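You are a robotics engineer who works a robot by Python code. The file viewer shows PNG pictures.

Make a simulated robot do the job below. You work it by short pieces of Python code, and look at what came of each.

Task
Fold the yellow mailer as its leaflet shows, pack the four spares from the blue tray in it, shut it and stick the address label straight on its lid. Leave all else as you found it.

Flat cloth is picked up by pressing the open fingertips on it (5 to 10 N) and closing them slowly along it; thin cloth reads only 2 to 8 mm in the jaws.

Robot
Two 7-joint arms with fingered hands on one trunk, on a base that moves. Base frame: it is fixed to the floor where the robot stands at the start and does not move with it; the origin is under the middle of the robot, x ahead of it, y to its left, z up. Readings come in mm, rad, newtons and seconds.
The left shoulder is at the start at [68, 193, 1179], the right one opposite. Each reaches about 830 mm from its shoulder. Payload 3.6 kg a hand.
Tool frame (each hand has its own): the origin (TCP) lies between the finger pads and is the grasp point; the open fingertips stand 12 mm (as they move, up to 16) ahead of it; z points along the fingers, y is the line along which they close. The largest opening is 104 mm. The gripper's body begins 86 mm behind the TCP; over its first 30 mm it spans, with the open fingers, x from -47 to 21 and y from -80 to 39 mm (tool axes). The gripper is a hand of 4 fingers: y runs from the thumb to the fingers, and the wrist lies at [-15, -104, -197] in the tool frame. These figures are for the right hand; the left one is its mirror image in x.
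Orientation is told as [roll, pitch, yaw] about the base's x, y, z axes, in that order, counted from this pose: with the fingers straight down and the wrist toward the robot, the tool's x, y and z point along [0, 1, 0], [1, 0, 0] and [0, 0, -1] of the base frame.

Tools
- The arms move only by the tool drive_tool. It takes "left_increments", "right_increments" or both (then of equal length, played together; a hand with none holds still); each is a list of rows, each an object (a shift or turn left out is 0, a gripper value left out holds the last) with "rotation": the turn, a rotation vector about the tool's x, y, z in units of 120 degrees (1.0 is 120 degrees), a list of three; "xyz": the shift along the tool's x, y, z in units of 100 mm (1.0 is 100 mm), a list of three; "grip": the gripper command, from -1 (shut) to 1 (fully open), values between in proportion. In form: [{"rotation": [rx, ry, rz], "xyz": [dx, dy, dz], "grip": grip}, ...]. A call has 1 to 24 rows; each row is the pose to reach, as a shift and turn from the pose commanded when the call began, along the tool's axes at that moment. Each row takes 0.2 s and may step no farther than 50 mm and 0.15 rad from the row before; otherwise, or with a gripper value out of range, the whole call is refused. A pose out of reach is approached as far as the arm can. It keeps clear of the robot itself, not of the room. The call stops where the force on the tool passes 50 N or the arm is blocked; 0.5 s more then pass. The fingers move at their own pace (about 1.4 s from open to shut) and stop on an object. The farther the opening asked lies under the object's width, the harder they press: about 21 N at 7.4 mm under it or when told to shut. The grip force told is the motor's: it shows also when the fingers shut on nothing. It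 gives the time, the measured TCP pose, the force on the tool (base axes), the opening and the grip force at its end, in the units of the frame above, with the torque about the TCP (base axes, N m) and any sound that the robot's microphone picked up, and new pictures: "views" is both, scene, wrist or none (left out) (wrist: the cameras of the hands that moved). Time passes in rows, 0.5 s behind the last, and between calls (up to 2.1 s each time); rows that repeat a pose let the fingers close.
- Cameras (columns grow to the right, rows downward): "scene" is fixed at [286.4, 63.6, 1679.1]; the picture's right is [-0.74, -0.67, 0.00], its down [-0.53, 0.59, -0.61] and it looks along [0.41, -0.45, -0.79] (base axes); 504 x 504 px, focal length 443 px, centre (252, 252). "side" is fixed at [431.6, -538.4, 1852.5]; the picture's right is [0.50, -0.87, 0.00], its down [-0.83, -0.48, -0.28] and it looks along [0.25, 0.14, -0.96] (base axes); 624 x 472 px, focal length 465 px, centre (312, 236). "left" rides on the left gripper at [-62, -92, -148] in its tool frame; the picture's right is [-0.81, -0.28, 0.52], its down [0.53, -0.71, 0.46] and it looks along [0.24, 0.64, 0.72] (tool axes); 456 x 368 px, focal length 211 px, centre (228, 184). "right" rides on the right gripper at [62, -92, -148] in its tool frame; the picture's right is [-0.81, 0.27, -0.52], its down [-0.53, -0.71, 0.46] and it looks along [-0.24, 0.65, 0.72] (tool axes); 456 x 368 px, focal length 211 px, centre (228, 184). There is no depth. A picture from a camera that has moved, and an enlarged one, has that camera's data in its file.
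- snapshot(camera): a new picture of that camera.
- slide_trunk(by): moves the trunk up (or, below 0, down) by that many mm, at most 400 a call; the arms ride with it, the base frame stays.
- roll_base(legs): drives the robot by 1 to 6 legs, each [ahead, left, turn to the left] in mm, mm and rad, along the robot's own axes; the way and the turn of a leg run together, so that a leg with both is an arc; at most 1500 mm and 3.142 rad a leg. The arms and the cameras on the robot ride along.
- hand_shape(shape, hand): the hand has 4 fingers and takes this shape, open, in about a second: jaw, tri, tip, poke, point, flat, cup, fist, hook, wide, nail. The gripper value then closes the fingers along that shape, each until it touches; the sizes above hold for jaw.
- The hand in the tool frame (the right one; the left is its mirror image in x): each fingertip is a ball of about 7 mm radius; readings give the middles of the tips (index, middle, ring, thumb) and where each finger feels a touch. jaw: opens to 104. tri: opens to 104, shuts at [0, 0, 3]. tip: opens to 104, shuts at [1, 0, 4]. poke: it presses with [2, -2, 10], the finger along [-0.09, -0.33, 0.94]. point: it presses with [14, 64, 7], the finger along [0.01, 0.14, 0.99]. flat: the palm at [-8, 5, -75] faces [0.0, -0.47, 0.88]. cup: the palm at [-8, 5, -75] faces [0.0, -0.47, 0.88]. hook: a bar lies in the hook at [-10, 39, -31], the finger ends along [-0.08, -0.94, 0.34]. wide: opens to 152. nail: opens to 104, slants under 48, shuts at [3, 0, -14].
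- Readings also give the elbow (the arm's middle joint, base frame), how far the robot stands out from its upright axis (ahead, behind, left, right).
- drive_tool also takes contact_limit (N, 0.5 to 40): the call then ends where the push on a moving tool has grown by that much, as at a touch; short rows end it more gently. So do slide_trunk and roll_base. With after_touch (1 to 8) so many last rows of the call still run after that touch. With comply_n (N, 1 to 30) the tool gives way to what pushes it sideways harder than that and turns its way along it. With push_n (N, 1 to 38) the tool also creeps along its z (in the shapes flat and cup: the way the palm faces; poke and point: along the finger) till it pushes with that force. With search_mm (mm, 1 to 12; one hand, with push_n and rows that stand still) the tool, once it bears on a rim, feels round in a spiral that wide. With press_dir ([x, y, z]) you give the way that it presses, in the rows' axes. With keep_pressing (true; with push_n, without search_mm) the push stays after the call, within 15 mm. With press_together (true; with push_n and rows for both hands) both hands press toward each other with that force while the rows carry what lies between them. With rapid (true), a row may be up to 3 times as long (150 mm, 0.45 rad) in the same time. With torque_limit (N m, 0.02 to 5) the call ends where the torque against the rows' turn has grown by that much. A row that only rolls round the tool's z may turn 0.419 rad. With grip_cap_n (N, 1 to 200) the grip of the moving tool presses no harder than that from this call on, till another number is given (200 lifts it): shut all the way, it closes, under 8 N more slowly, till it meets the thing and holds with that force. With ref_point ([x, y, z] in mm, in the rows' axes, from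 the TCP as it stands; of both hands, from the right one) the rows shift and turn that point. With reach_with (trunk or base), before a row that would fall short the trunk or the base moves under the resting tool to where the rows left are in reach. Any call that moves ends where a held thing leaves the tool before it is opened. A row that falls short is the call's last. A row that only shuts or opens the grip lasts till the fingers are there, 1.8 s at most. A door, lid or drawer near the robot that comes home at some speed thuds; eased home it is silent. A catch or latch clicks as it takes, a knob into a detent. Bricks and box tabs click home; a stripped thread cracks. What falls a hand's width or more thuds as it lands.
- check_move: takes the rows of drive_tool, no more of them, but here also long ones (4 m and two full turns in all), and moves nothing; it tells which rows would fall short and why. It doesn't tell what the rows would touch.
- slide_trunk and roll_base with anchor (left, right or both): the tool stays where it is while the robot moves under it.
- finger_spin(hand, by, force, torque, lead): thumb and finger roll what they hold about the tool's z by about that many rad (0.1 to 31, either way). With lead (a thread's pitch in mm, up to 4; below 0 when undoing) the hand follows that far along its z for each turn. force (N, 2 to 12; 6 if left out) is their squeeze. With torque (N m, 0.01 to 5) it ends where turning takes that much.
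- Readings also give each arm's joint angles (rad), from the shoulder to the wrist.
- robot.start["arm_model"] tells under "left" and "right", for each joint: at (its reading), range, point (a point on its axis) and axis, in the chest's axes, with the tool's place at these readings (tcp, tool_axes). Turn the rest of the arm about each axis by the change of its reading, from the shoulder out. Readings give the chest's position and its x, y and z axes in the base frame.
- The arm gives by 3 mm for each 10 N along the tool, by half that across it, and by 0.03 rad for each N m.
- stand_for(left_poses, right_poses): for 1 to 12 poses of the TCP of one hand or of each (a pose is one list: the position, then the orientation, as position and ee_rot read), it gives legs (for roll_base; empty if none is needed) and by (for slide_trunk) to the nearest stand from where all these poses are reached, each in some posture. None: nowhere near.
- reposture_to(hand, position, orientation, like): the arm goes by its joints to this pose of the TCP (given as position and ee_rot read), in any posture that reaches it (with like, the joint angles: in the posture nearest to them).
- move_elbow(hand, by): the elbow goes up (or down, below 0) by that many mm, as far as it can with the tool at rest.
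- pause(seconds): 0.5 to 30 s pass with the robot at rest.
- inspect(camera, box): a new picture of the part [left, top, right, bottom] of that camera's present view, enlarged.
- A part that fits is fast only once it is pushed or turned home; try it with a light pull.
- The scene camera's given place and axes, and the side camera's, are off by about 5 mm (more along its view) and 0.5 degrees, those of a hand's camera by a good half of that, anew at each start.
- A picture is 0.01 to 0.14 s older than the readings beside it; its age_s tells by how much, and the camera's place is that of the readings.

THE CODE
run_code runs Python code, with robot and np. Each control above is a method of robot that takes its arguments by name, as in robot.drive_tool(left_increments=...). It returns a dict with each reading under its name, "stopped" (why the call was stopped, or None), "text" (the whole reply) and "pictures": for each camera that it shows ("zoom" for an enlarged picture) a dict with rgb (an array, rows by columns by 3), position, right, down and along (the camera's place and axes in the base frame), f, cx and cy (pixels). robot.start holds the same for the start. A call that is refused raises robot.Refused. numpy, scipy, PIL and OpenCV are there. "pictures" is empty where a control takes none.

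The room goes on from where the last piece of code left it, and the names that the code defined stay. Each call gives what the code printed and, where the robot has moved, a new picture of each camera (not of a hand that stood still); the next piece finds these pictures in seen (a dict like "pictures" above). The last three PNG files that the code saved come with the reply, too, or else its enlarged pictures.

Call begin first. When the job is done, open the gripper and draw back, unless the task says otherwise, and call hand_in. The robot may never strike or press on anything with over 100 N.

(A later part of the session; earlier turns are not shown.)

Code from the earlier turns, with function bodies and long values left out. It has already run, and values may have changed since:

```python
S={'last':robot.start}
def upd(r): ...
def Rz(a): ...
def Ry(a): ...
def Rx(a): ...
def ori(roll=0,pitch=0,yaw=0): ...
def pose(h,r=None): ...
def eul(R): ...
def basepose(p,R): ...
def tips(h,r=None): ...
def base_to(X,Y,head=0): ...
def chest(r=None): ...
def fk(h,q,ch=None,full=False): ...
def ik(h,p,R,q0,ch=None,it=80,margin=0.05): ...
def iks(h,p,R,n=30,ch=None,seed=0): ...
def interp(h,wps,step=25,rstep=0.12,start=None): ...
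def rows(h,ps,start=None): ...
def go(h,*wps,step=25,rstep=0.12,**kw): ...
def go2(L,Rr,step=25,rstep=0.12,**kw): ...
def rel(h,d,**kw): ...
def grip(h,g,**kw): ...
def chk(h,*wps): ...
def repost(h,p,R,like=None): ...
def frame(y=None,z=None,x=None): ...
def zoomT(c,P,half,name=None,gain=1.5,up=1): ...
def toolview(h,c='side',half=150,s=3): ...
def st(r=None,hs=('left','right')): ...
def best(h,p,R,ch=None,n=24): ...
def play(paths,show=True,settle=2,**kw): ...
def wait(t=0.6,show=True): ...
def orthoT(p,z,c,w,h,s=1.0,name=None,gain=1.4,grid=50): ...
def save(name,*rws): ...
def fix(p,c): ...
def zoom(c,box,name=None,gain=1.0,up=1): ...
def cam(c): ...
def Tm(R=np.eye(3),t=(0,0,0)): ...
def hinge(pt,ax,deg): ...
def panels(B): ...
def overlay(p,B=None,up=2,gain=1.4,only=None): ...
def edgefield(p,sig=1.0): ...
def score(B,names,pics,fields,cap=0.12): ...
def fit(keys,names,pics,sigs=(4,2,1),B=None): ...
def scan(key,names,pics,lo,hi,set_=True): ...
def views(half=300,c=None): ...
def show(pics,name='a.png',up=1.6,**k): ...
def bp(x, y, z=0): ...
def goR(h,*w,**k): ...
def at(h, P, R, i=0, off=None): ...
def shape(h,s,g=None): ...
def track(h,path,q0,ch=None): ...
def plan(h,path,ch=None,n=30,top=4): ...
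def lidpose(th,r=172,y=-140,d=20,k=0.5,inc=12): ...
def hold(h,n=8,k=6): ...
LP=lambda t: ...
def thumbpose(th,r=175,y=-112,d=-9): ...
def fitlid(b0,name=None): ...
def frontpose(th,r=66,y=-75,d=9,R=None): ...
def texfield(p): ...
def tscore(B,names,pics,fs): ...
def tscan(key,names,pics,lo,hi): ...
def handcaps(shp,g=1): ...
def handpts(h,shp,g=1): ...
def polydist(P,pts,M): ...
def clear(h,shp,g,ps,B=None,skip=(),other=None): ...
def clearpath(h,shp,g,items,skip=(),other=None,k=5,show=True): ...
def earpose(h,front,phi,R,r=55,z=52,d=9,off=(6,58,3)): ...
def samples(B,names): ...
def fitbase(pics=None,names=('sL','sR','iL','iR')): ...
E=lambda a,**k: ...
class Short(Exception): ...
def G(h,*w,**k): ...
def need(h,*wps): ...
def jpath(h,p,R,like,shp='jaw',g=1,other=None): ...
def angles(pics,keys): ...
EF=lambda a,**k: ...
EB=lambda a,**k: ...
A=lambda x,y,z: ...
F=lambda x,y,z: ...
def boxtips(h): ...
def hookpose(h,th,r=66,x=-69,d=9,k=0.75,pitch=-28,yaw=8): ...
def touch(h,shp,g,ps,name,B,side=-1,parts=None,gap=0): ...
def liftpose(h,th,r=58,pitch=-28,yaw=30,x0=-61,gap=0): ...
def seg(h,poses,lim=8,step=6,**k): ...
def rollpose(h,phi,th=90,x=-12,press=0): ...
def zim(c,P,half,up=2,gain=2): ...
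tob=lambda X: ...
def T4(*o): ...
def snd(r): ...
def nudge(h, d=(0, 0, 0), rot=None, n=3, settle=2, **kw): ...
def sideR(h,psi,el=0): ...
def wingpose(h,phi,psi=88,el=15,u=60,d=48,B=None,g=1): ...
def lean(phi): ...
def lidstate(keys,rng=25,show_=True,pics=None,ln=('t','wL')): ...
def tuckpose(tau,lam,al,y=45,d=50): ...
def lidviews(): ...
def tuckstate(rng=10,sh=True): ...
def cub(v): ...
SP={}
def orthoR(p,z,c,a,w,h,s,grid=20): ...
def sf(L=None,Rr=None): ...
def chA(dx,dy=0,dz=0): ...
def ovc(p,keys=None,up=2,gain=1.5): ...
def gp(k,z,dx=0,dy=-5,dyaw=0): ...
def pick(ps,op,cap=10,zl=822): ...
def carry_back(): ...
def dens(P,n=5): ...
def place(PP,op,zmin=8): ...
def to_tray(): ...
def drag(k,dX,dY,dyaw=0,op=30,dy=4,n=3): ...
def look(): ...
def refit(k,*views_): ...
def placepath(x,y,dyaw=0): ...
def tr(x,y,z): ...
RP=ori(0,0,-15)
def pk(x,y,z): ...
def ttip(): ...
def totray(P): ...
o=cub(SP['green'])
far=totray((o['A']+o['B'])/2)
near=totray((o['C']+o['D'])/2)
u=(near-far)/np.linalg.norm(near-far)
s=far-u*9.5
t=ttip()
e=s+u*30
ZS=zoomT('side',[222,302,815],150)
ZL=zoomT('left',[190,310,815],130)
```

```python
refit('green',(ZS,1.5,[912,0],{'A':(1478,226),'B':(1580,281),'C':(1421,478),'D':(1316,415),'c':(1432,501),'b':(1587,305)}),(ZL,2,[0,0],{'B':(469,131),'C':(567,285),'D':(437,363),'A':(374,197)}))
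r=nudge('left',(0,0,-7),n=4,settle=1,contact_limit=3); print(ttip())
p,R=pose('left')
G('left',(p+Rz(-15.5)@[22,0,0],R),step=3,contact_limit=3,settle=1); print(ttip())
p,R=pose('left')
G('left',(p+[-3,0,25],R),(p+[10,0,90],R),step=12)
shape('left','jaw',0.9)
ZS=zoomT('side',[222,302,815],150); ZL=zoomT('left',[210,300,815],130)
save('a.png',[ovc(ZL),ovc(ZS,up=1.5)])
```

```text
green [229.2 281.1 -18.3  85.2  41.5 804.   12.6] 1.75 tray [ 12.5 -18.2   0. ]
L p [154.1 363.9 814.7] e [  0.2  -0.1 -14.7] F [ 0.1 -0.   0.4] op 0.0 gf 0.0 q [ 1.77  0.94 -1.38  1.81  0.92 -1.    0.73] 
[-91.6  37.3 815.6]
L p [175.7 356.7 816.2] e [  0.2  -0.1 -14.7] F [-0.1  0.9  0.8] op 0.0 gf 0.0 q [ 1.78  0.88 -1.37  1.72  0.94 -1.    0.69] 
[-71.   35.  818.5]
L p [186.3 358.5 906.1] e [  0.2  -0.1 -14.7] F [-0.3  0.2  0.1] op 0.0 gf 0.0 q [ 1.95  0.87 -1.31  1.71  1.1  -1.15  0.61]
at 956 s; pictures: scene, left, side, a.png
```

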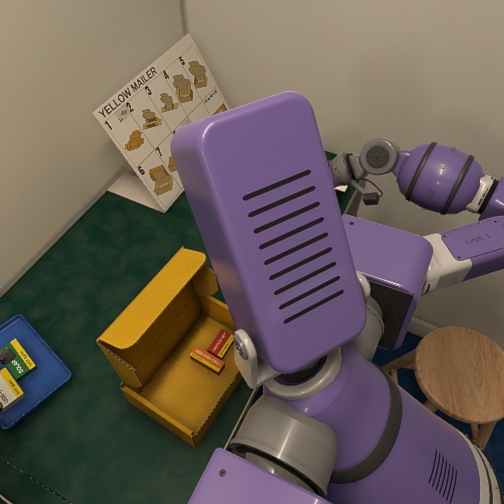

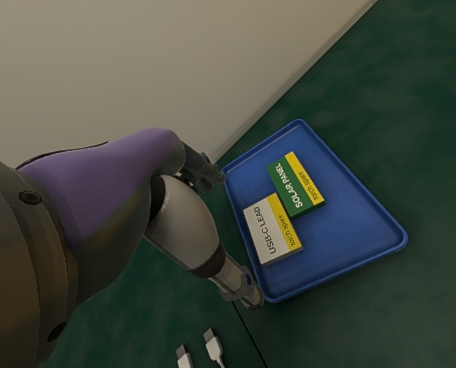

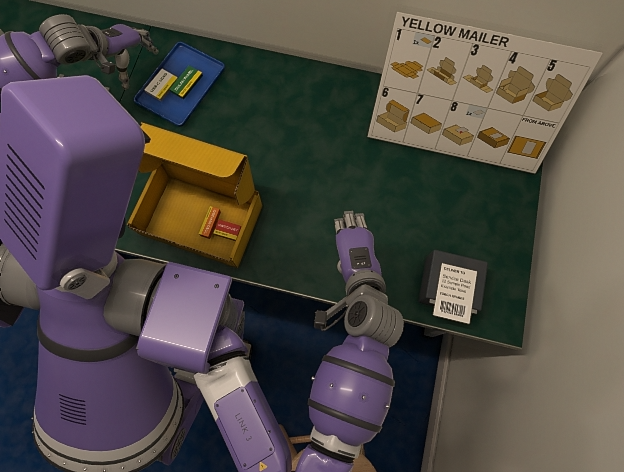

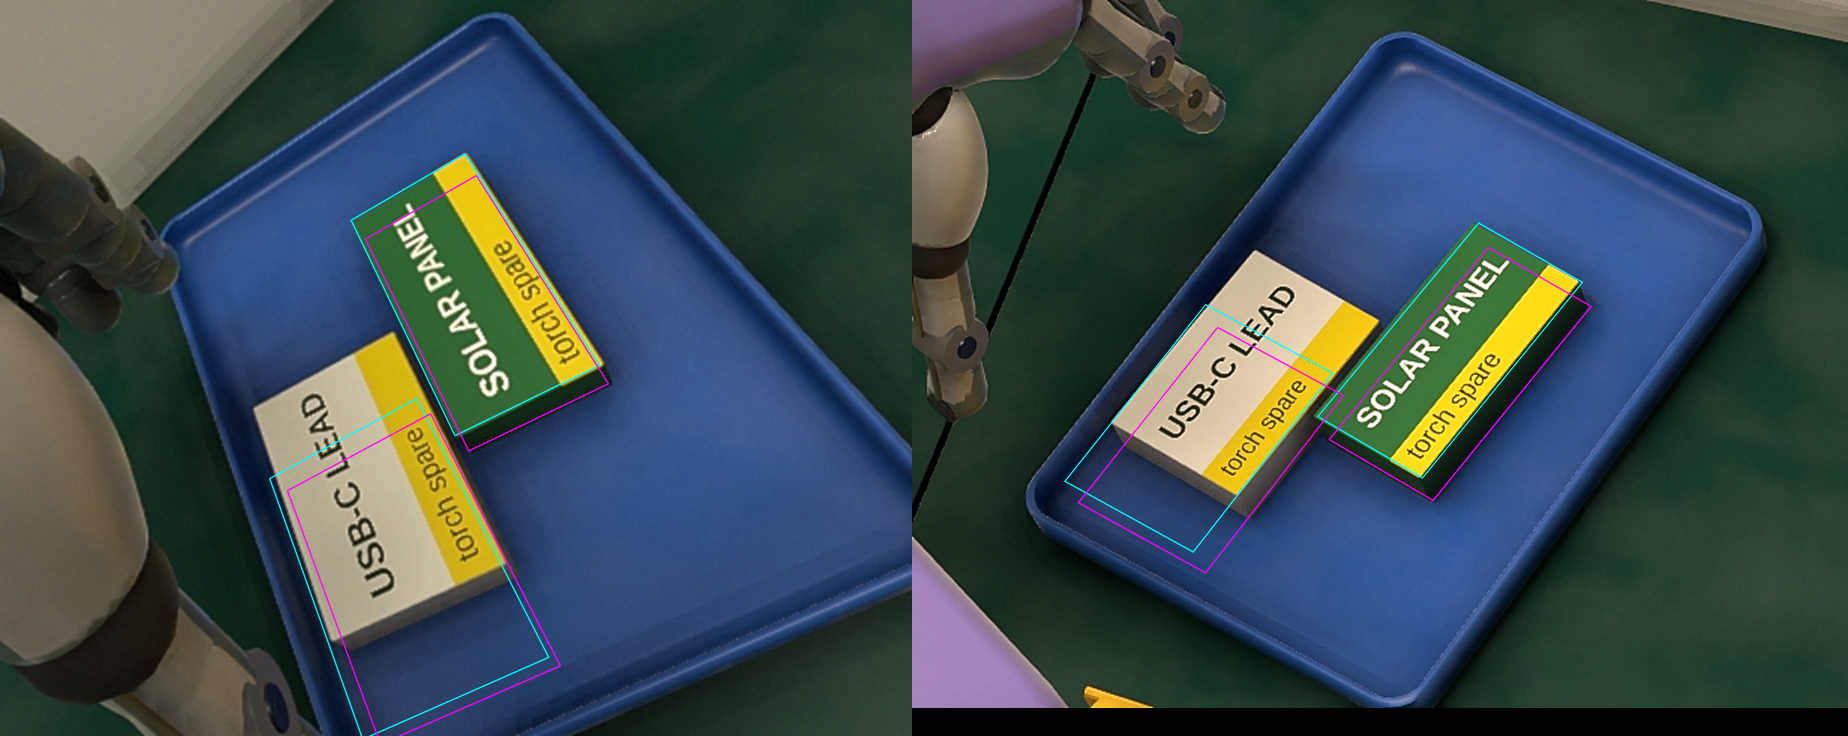

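```python
refit('white',(ZS,1.5,[912,0],{'A':(1254,250),'B':(1379,321),'C':(1238,494),'D':(1112,426),'c':(1248,516)}),(ZL,2,[0,0],{'B':(394,332),'C':(505,561),'D':(333,641),'A':(254,408)}))
ps=gp('green',850,dy=3,dx=-1)
G('left',(ps[0]+[0,0,20],ps[1],0.95),(ps[0],ps[1],0.95),step=15,settle=1)
z=pick(gp('green',815,dy=3,dx=-1),101)
p,R=pose('left')
G('left',(p+[0,0,30],R),step=6,settle=1)
look()
```

```text
white [204.6 340.9 -17.5  75.2  49.8 805.5  12. ] 1.09 tray [-27.2  32.8   0. ]
L p [230.5 283.8 849.8] e [ -0.3  -0.1 -18.3] F [ 0.  -0.3  0.7] op 97.9 gf 0.1 q [ 1.9   0.61 -1.37  1.45  1.03 -1.04  0.58] 
L p [227.3 282.5 828.3] e [  0.    0.3 -18.2] F [-0.3 -0.1 -0.2] op 97.9 gf 0.1 q [ 1.86  0.6  -1.38  1.44  1.   -1.02  0.59] 
L p [229.9 284.1 815.1] e [  0.   -0.1 -18.3] F [-0.1  0.1 -0.1] op 98.0 gf 0.0 q [ 1.83  0.6  -1.38  1.42  0.98 -0.99  0.58] {'touch': [None, [7.0, 60.9, 12.1], None, None]}
  stopped: stopped in row 10 (left hand): the force on the tool changed by as much as was asked; the commanded pose now lies on the row's line, as far along as the tool got 
L p [229.2 284.9 818.1] e [  0.   -0.1 -18.3] F [-0.4 -0.7  0.5] op 98.0 gf 0.0 q [ 1.84  0.6  -1.38  1.43  0.98 -0.99  0.59] 
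L p [229.3 284.8 818.1] e [ -0.1  -0.1 -18.3] F [0.1 0.  0.1] op 87.8 gf 7.1 q [ 1.84  0.6  -1.38  1.43  0.98 -0.99  0.59] {'touch': [None, [11.2, 38.7, 3.7], None, [-0.1, -46.2, 0.1]]}
L p [227.4 284.5 846.2] e [ -0.1  -0.1 -18.3] F [ 0.3  0.  -0.3] op 88.9 gf 10.3 q [ 1.88  0.61 -1.35  1.46  1.01 -1.05  0.58] {'touch': [[-6.2, 42.9, 0.1], [10.8, 42.5, 3.8], None, [0.0, -41.8, 1.9]]}
at 965 s; pictures: scene, left, side, a.png
```

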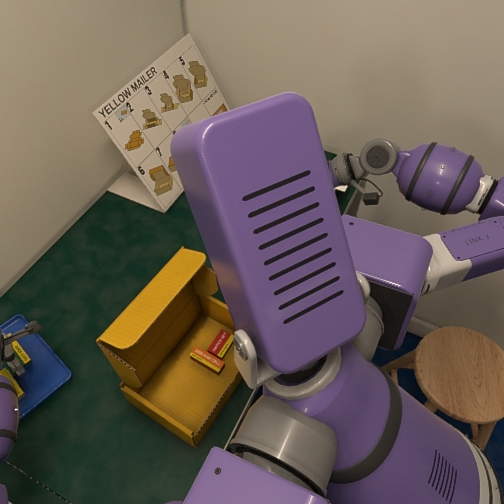

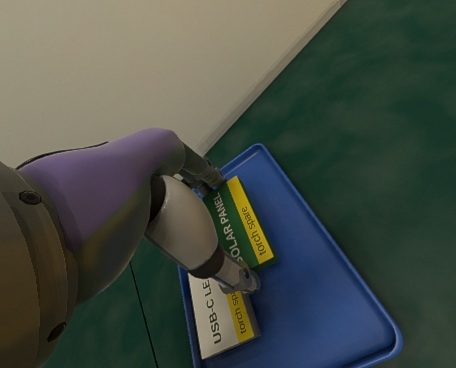

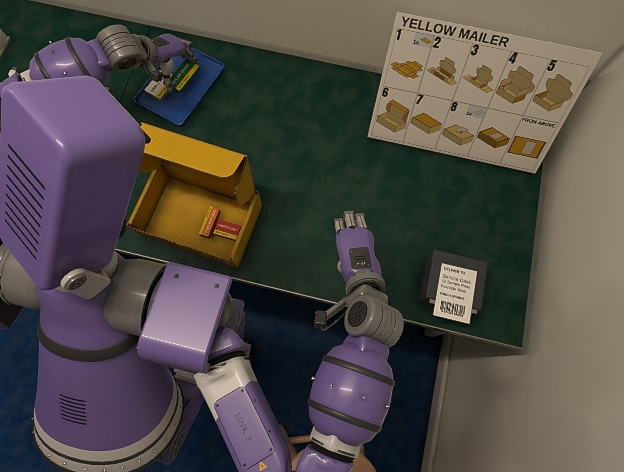

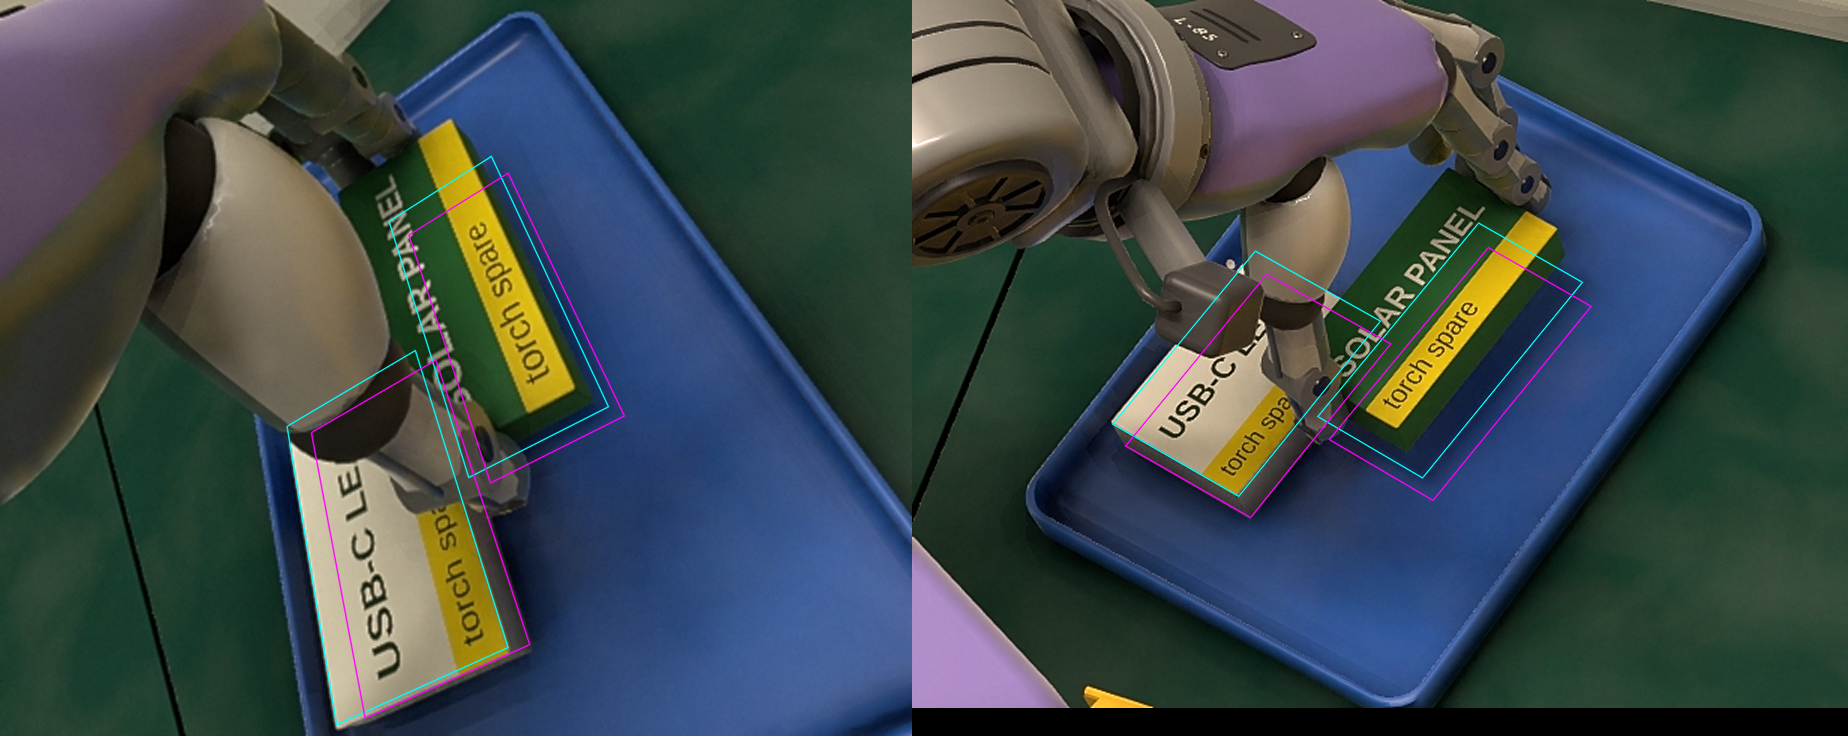

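```python
G('left',(p+[0,0,6],R),step=6,settle=1)
G('left',(p+[0,0,-3],R),step=1.5,contact_limit=2)
r=grip('left',0.95)
G('left',(p+[0,0,-8],R),step=1.5,contact_limit=2.5)
r=grip('left',-1,grip_cap_n=12); r=wait(0.5)
p,R=pose('left')
G('left',(p+[0,0,30],R),step=6,settle=1)
look()
```

```text
L p [230.7 283.  824.2] e [ -0.1  -0.1 -18.3] F [-1.1 -0.2 -0.1] op 88.9 gf 10.4 q [ 1.84  0.59 -1.36  1.43  0.99 -1.01  0.58] {'touch': [[-6.4, 42.4, 0.4], [10.8, 42.6, 4.0], None, [0.0, -42.0, 2.2]]}
L p [228.8 287.4 817.9] e [ -0.1  -0.1 -18.3] F [0.8 0.3 3.3] op 89.0 gf 10.2 q [ 1.82  0.6  -1.36  1.43  0.98 -1.    0.58] {'touch': [[-5.9, 42.9, 0.2], [11.7, 43.5, 2.9], None, [0.6, -42.2, 1.9]]}
  stopped: stopped in row 9 (left hand): the force on the tool changed by as much as was asked; the commanded pose now lies on the row's line, as far along as the tool got 
L p [228.7 287.5 817.5] e [ -0.1   0.1 -18.3] F [ 0.4 -0.2  0.5] op 96.4 gf 0.1 q [ 1.82  0.6  -1.36  1.43  0.98 -1.    0.58] 
L p [230.3 285.2 816.3] e [ -0.1  -0.2 -18.3] F [ 0.4 -0.   0.8] op 96.3 gf 0.0 q [ 1.82  0.6  -1.36  1.42  0.97 -1.    0.58] {'touch': [None, [8.1, 61.2, 12.5], None, None]}
  stopped: stopped in row 4 (left hand): the force on the tool changed by as much as was asked; the commanded pose now lies on the row's line, as far along as the tool got 
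L p [229.2 285.9 814.6] e [  0.   -0.2 -18.3] F [ 0.3 -0.1  1.1] op 83.2 gf 0.7 q [ 1.82  0.6  -1.36  1.43  0.97 -1.    0.58] {'touch': [None, [9.3, 46.7, 8.3], None, [-0.9, -44.3, -0.3]]}
L p [228.7 285.8 816.2] e [  0.   -0.2 -18.3] F [ 0.2 -0.2  1.6] op 84.2 gf 12.3 q [ 1.82  0.6  -1.35  1.43  0.97 -1.    0.58] {'touch': [[-6.8, 42.1, 4.4], [10.0, 44.1, 7.5], None, [0.3, -41.7, 1.2]]}
R p [-147.7 -213.3  979. ] e [  0.2 -20.2  20.1] F [-0.4  0.2 -0.1] op 68.5 gf 0.1 q [ 2.05  2.52 -1.45  2.41  2.27 -0.71 -0.74] 
L p [230.  286.4 847.5] e [  0.   -0.1 -18.3] F [-0.9  0.1  0.3] op 83.9 gf 11.9 q [ 1.86  0.61 -1.33  1.45  1.01 -1.06  0.56] {'touch': [[-5.7, 41.8, 3.3], [11.4, 41.6, 4.0], None, [0.2, -41.4, 1.1]]}
at 975 s; pictures: scene, left, side, a.png
```

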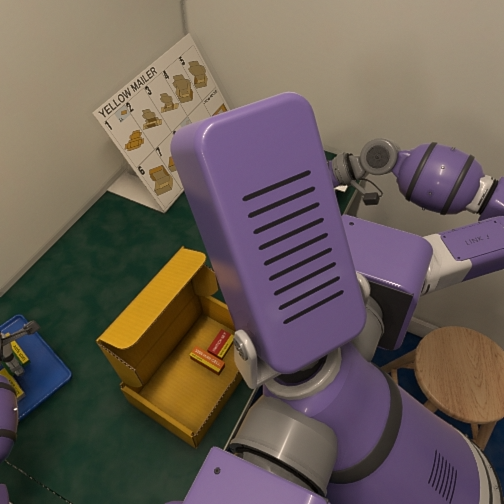

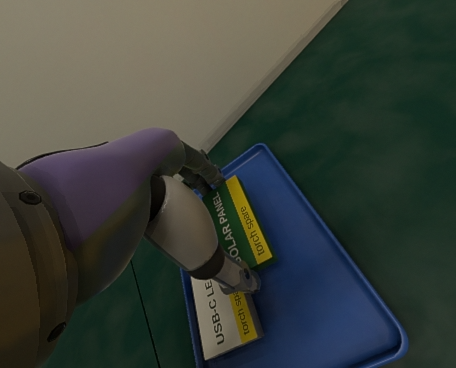

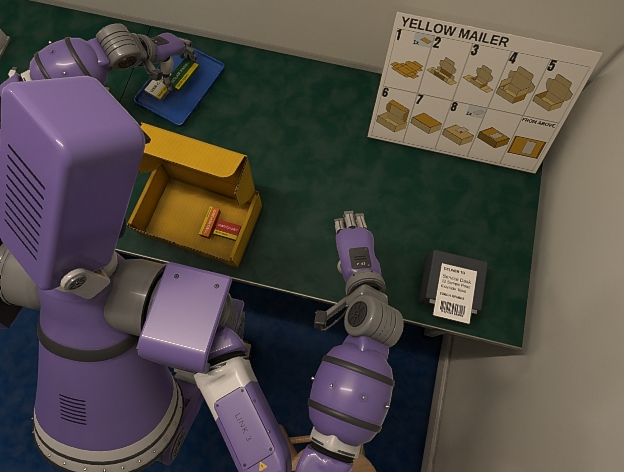

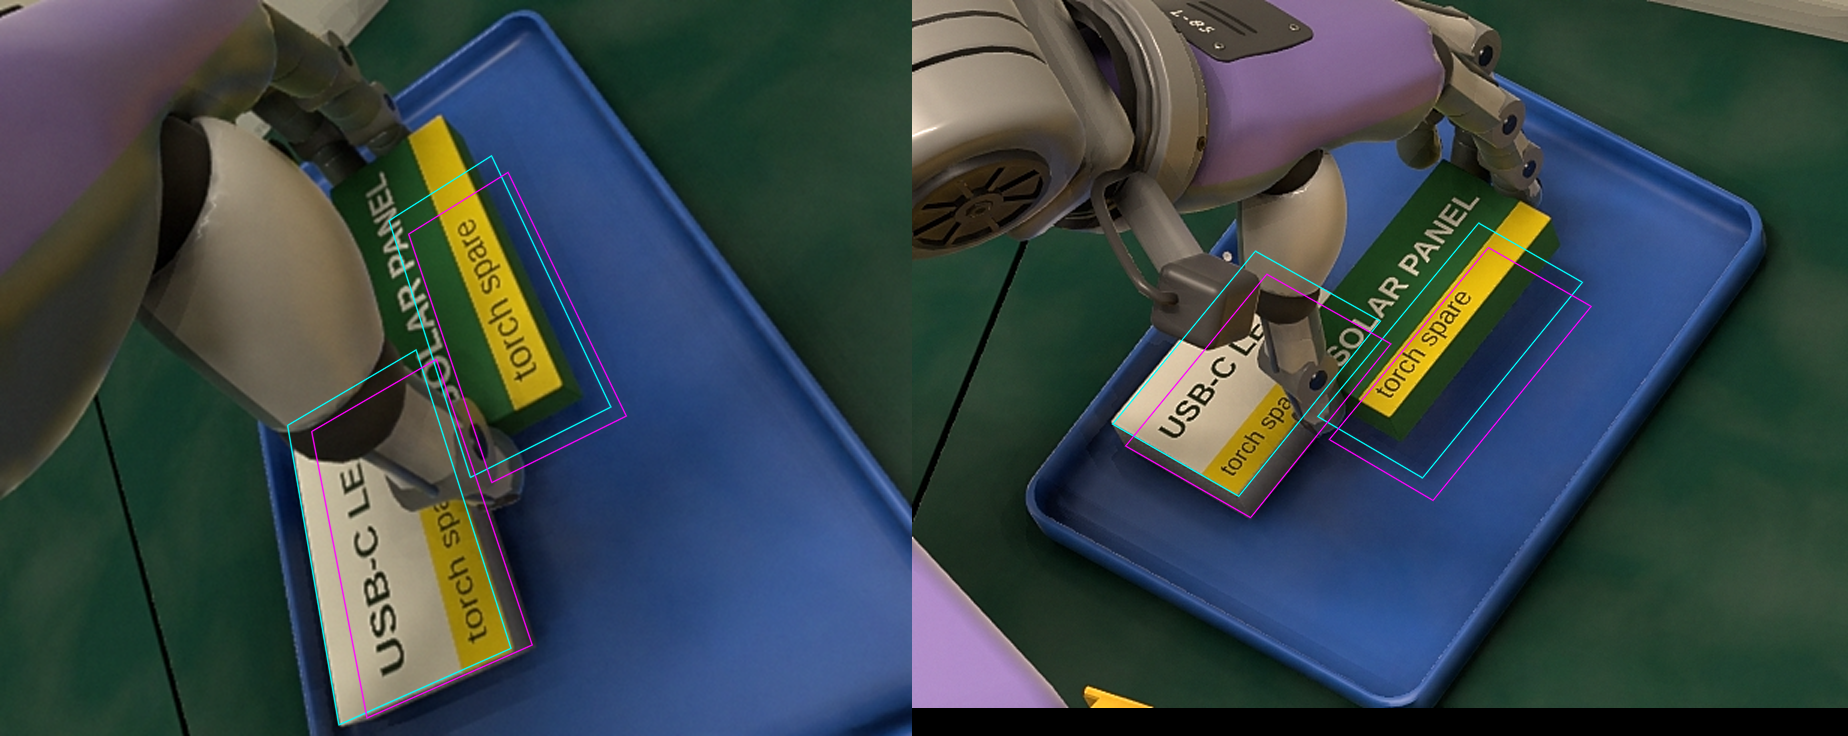

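```python
del SP['green']
carry_back()
PP=placepath(0,18)
o=clearpath('left','jaw',96/52-1,[(a,{}) for a in dens([pose('left')]+PP)],k=8)
assert o[0][1][0]>5
place(PP,97)
G('left',PP[1],PP[0],step=22)
pics=views(200,bp(0,0,40)); show(pics,'a.png',up=1.5,only=['f','sL','sR','wL','wR'])
```

```text
L p [108.7 400.6 939.8] e [  0.2  -0.1 -10.1] F [-0.2  0.4 -0.2] op 83.9 gf 12.2 q [ 1.92  1.12 -1.19  2.04  1.14 -1.29  0.74] {'touch': [[-6.2, 42.0, 5.2], [10.8, 41.7, 4.0], None, [0.4, -41.7, 1.3]]}
base [-650.52  170.91    0.  ] -0.45932264952010116 None
L p [-111.3  395.9  939.4] e [  0.3  -0.1 -10.7] F [ 0.3 -0.9 -0.7] op 83.7 gf 12.4 q [ 1.92  1.12 -1.19  2.04  1.14 -1.29  0.74] {'touch': [[-6.5, 42.6, 4.7], [11.4, 42.2, 3.9], None, [-0.3, -42.5, 1.3]]}
   f:13(T2@18) base:16(M2@29) table:19(M2@29) b:20(M2@29) l:26(M0@29) iL:31(M2@12) sL:32(I2@11) wL:32(M0@12)
L p [-176.9  154.   917.2] e [-0.1  0.1 -4.9] F [ 0.3 -0.2 -0.4] op 84.0 gf 11.9 q [ 1.97  0.41 -1.35  2.12  0.86 -1.76  1.47] {'touch': [[-6.4, 42.0, 2.9], [11.1, 42.8, 4.6], None, [-1.2, -43.1, 0.8]]}
L p [-119.9  148.4  831.3] e [ 0.2 -0.2 -4.9] F [-0.1 -0.7 -0.7] op 79.3 gf 11.6 q [ 1.83  0.39 -1.46  1.87  0.66 -1.52  1.37] {'touch': [[-5.6, 40.0, 3.7], [11.2, 40.7, 2.2], None, [0.1, -42.4, 0.8]]}
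L p [-119.8  148.   814.2] e [-0.1  0.2 -4.8] F [-0.2  0.1  0.1] op 80.4 gf 11.5 q [ 1.82  0.4  -1.49  1.86  0.64 -1.48  1.38] {'touch': [[-6.2, 40.8, 3.5], [10.4, 41.5, 3.9], None, [0.2, -43.1, 1.9]]}
  stopped: stopped in row 11 (left hand): the force on the tool changed by as much as was asked; the commanded pose now lies on the row's line, as far along as the tool got 
L p [-119.7  148.   814.3] e [-0.1  0.2 -4.8] F [-0.8 -0.8  1. ] op 80.4 gf 12.4 q [ 1.82  0.39 -1.49  1.86  0.64 -1.48  1.38] {'touch': [[-6.8, 41.3, 4.7], [9.6, 40.9, 5.0], None, [0.6, -43.4, 1.4]]}
L p [-119.7  148.1  814.1] e [-0.1  0.3 -4.8] F [ 0.  -0.2  0.6] op 97.1 gf 0.0 q [ 1.82  0.39 -1.49  1.86  0.64 -1.48  1.38] 
L p [-178.9  156.7  917.9] e [ 0.  -0.3 -4.9] F [-0.2 -0.1  0. ] op 95.7 gf 0.1 q [ 1.97  0.42 -1.35  2.14  0.85 -1.76  1.48] 
L p [-218.2  386.8  948.7] e [ 0.2  0.2 -5. ] F [-0.  -0.2 -0.3] op 95.7 gf 0.1 q [ 1.88  1.3  -1.1   2.45  1.14 -1.44  1.05]
at 1001 s; pictures: scene, right, left, side, a.png
```

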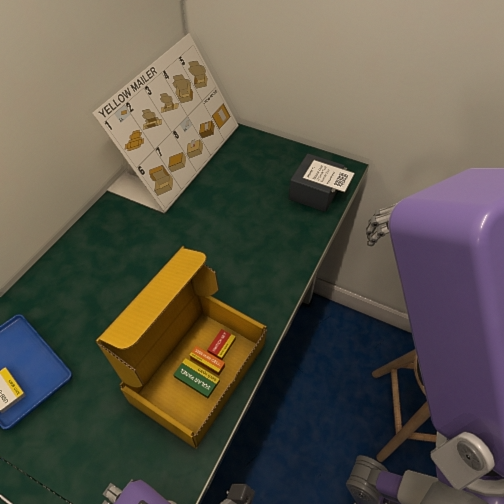

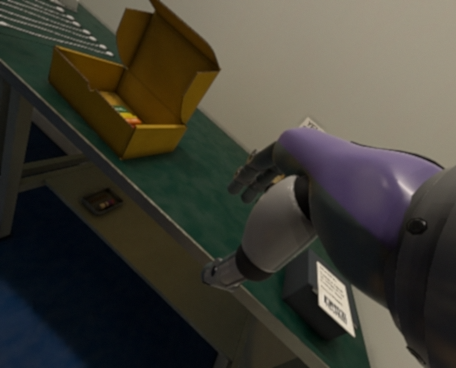

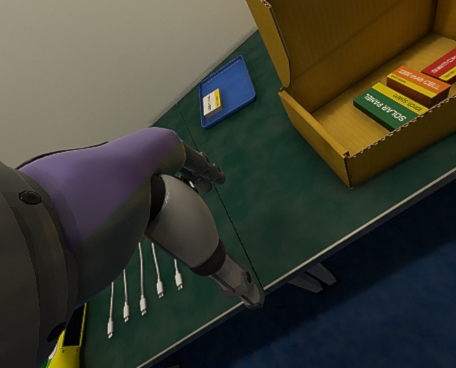

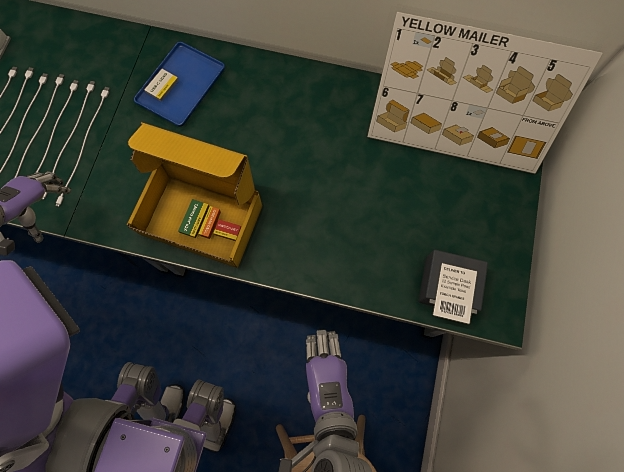

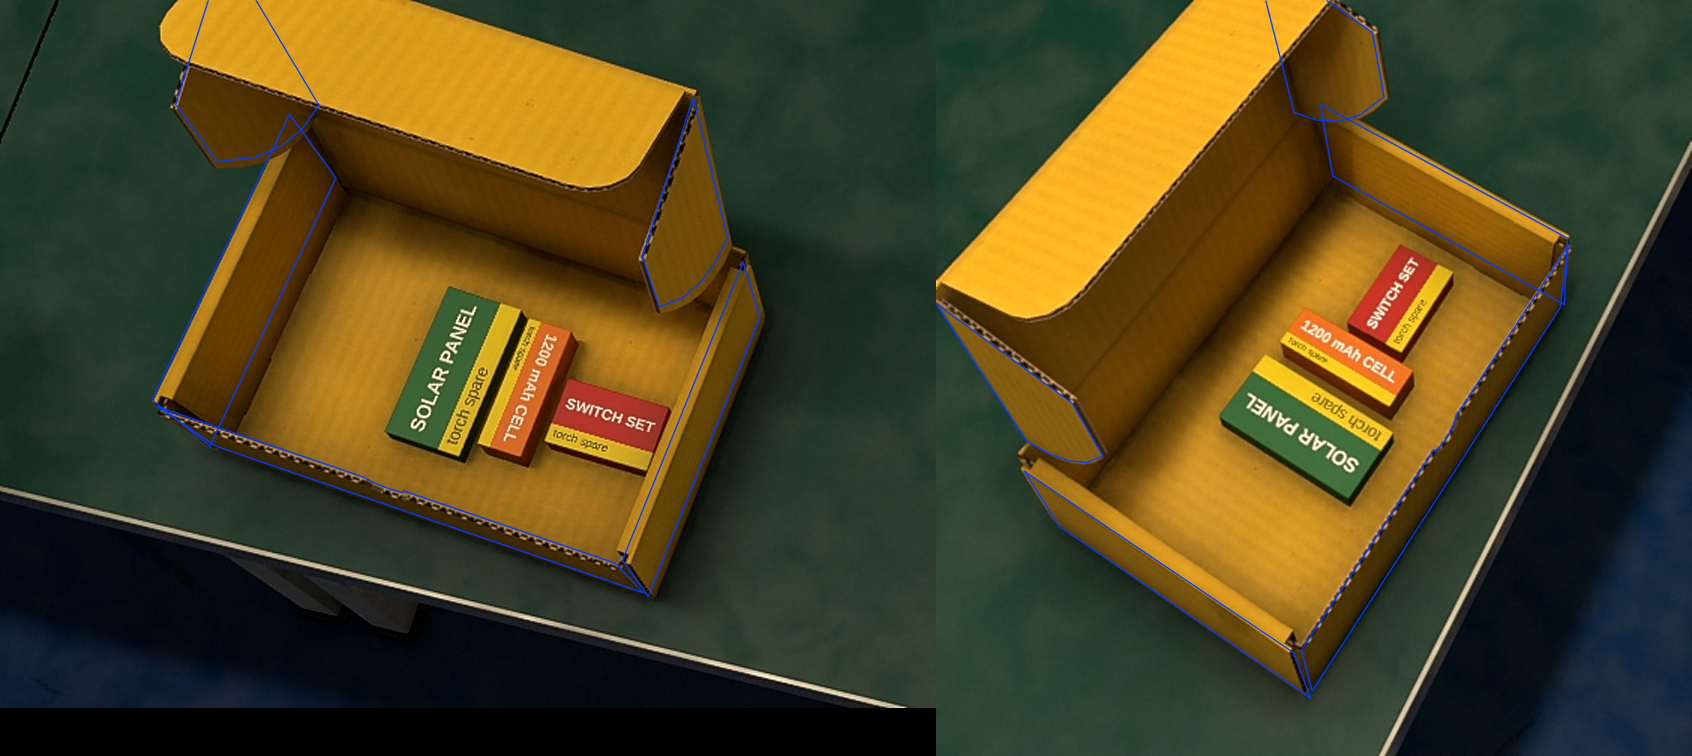

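```python
to_tray()
ps=gp('white',850,dy=-9,dx=0); g=92/52-1
G('left',(ps[0]+[0,0,25],ps[1],g),(ps[0],ps[1],g),step=15,settle=1)
G('left',(ps[0]-[0,0,22],ps[1],g),step=8,settle=1,contact_limit=3)
G('left',(ps[0]-[0,0,40],ps[1],g),step=1.5,contact_limit=2.5)
r=nudge('left',(0,0,0.6),n=1,settle=1)
r=grip('left',-1,grip_cap_n=12); r=wait(0.5,False)
p,R=pose('left')
G('left',(p+[0,0,30],R),step=6,settle=1)
look()
```

```text
L p [-87.7 401.9 952.3] e [ -0.2   0.2 -10.1] F [ 0.5 -0.   0.1] op 95.7 gf 0.0 q [ 1.91  1.06 -1.13  1.92  1.16 -1.32  0.66] 
base [-427.42  170.83    0.  ] 0.11363514561072258 None
L p [135.2 404.4 952.1] e [-0.1  0.  -9.8] F [-0.8 -0.1  0.1] op 95.7 gf 0.1 q [ 1.91  1.06 -1.14  1.92  1.16 -1.31  0.66] 
L p [201.8 332.1 851.6] e [  0.   -0.1 -17.4] F [-0.1 -0.3  0.3] op 92.3 gf 0.0 q [ 1.79  0.77 -1.25  1.61  1.01 -1.09  0.55] 
L p [201.7 332.1 826.8] e [ -0.1  -0.1 -17.4] F [ 0.4 -0.2 -0.4] op 92.3 gf 0.0 q [ 1.75  0.76 -1.25  1.59  0.97 -1.05  0.55] 
L p [202.7 332.8 815.5] e [ -0.1  -0.1 -17.4] F [ 0.3 -0.4  1.2] op 92.3 gf 0.0 q [ 1.73  0.76 -1.26  1.58  0.96 -1.03  0.55] {'touch': [None, [9.5, 54.7, 11.3], None, None]}
  stopped: stopped in row 10 (left hand): the force on the tool changed by as much as was asked; the commanded pose now lies on the row's line, as far along as the tool got 
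L p [200.8 331.8 816.2] e [  0.   -0.1 -17.4] F [ 0.2 -0.4  1.9] op 93.1 gf 0.1 q [ 1.73  0.76 -1.26  1.59  0.95 -1.03  0.56] {'touch': [None, [7.7, 54.9, 12.0], None, None]}
L p [200.8 331.8 816. ] e [ -0.1  -0.1 -17.4] F [ 0.4 -0.   1.3] op 77.6 gf 10.2 q [ 1.73  0.76 -1.26  1.59  0.95 -1.03  0.56] {'touch': [None, [10.0, 40.9, 8.1], None, [0.3, -37.0, 3.5]]}
L p [200.  330.8 845.7] e [ -0.1  -0.1 -17.4] F [-0.8  0.4 -0.6] op 73.9 gf 11.9 q [ 1.77  0.77 -1.23  1.61  0.99 -1.09  0.55] {'touch': [[-7.1, 40.3, -1.3], [10.3, 40.2, 4.0], [27.1, 39.2, -0.6], [-0.4, -34.2, 3.6]]}
at 1015 s; pictures: scene, right, left, side, a.png
```

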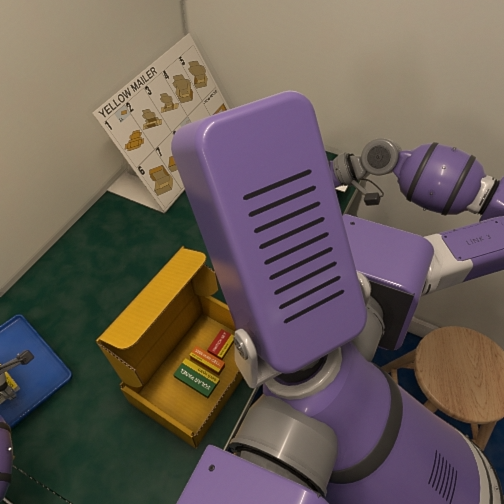

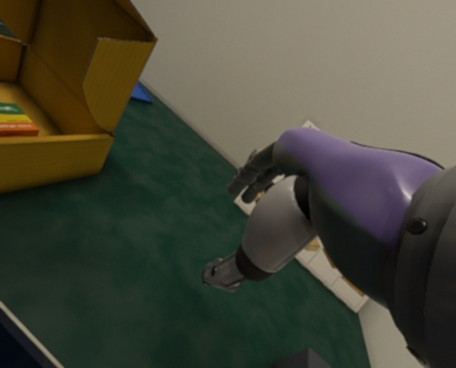

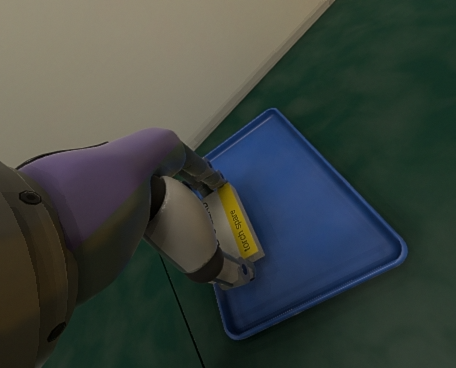

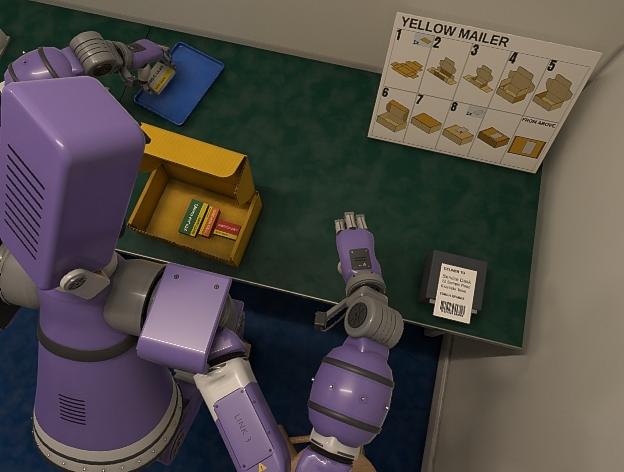

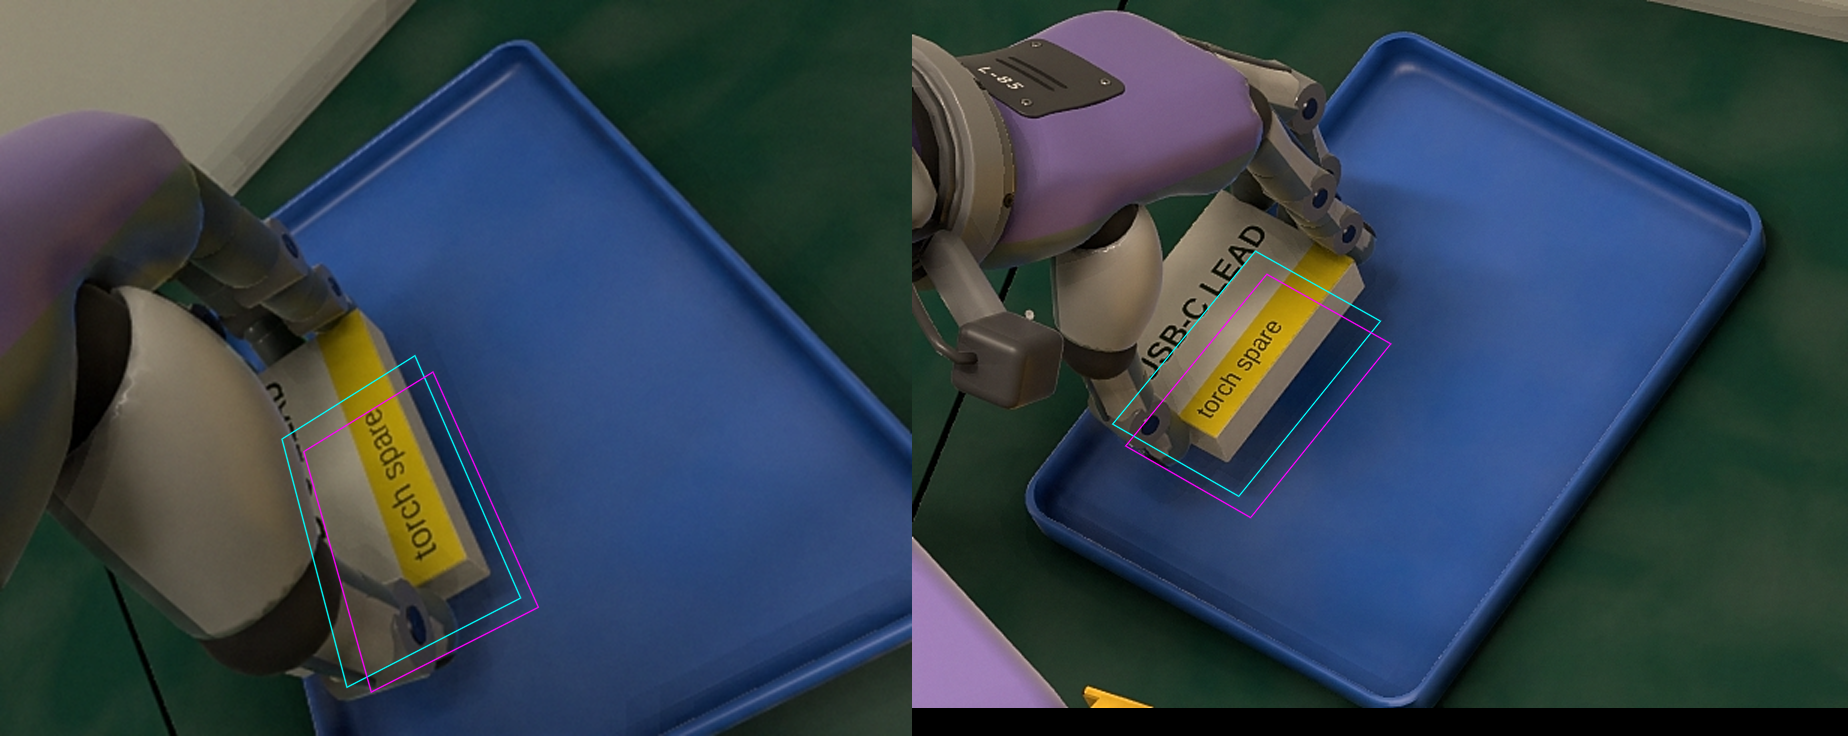

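```python
del SP['white']
carry_back()
PP=placepath(-3,57)
PP[2]=(bp(-60,45,115),PP[2][1]); PP[3]=(bp(-12,48,95),PP[3][1]); PP[4]=(bp(-6,54,60),PP[4][1])
o=clearpath('left','jaw',88/52-1,[(a,{}) for a in dens([pose('left')]+PP+[(bp(-3,57,13),PP[0][1])])],k=8)
assert o[2][1][0]>3 and [a for a in o if a[0]=='wL'][0][1][0]>2
place(PP,88)
G('left',PP[1],PP[0],step=22)
pics=views(200,bp(0,0,40)); show(pics,'a.png',up=1.5,only=['f','sL','sR','wL','wR'])
```

```text
L p [110.9 401.5 941.6] e [ -0.2   0.2 -10.3] F [ 0.1  0.2 -0.2] op 73.9 gf 12.3 q [ 1.87  1.11 -1.12  2.02  1.14 -1.31  0.71] {'touch': [[-6.1, 40.6, -0.5], [10.9, 40.1, 4.2], [26.4, 38.9, -0.5], [-0.5, -34.0, 3.3]]}
base [-646.15  170.93    0.  ] 0.17093092512380495 None
L p [-105.9  401.2  942.1] e [  0.1   0.1 -10.4] F [-0.1  0.7 -0.7] op 73.8 gf 12.2 q [ 1.87  1.11 -1.12  2.02  1.14 -1.32  0.71] {'touch': [[-6.7, 40.3, -1.4], [10.8, 39.9, 4.2], [26.4, 39.1, 0.1], [0.7, -34.3, 3.0]]}
   base:1(M2@34) table:4(M2@34) wL:12(palm0@24) f:13(T2@18) iL:18(palm0@34) eBL:22(G0@34) sL:23(palm0@34) b:25(M2@34)
L p [-176.5  181.7  916.8] e [-0.1 -0.3 -5.2] F [ 0.2 -0.3 -0.5] op 74.5 gf 12.3 q [ 1.9   0.48 -1.28  2.19  0.83 -1.78  1.41] {'touch': [[-5.5, 40.4, -0.6], [10.2, 41.2, 3.6], [27.6, 40.3, 0.4], [-0.1, -32.4, 3.2]]}
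L p [-119.1  187.7  828.3] e [ 0.2  0.3 -4.6] F [ 0.2 -0.2  0.1] op 74.0 gf 12.2 q [ 1.78  0.5  -1.4   1.96  0.66 -1.52  1.31] {'touch': [[-7.3, 40.2, -1.3], [11.9, 40.8, 4.0], [26.4, 39.8, 0.6], [0.2, -32.9, 3.3]]}
L p [-118.4  188.2  815.3] e [ 0.1  0.2 -4.5] F [-0.2 -0.2  1.3] op 73.9 gf 12.2 q [ 1.75  0.5  -1.41  1.94  0.62 -1.49  1.31] {'touch': [[-5.8, 44.1, 4.3], [10.1, 40.6, 3.8], [26.9, 39.6, 0.3], [-0.8, -33.8, 3.2]]}
  stopped: stopped in row 9 (left hand): the force on the tool changed by as much as was asked; the commanded pose now lies on the row's line, as far along as the tool got 
L p [-117.9  187.9  817.2] e [ 0.1  0.3 -4.5] F [ 0.2 -0.2  0.1] op 73.9 gf 11.9 q [ 1.75  0.5  -1.41  1.94  0.62 -1.5   1.31] {'touch': [[-5.9, 40.6, -0.5], [9.7, 42.4, 4.2], [26.8, 39.5, 0.1], [0.7, -34.2, 3.0]]}
L p [-117.9  187.8  817.4] e [ 0.1  0.3 -4.5] F [ 0.1  0.  -0.1] op 89.8 gf 0.1 q [ 1.75  0.5  -1.41  1.94  0.62 -1.5   1.31] 
L p [-179.   182.   917.1] e [-0.1 -0.5 -5. ] F [-0.1 -0.  -0.1] op 88.9 gf 0.1 q [ 1.89  0.48 -1.27  2.2   0.82 -1.79  1.42] 
L p [-214.6  390.1  949.5] e [ 0.   0.1 -5. ] F [0.1 0.3 0.5] op 88.9 gf 0.0 q [ 1.82  1.3  -1.03  2.45  1.14 -1.45  1.03]
at 1039 s; pictures: scene, right, left, side, a.png
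```

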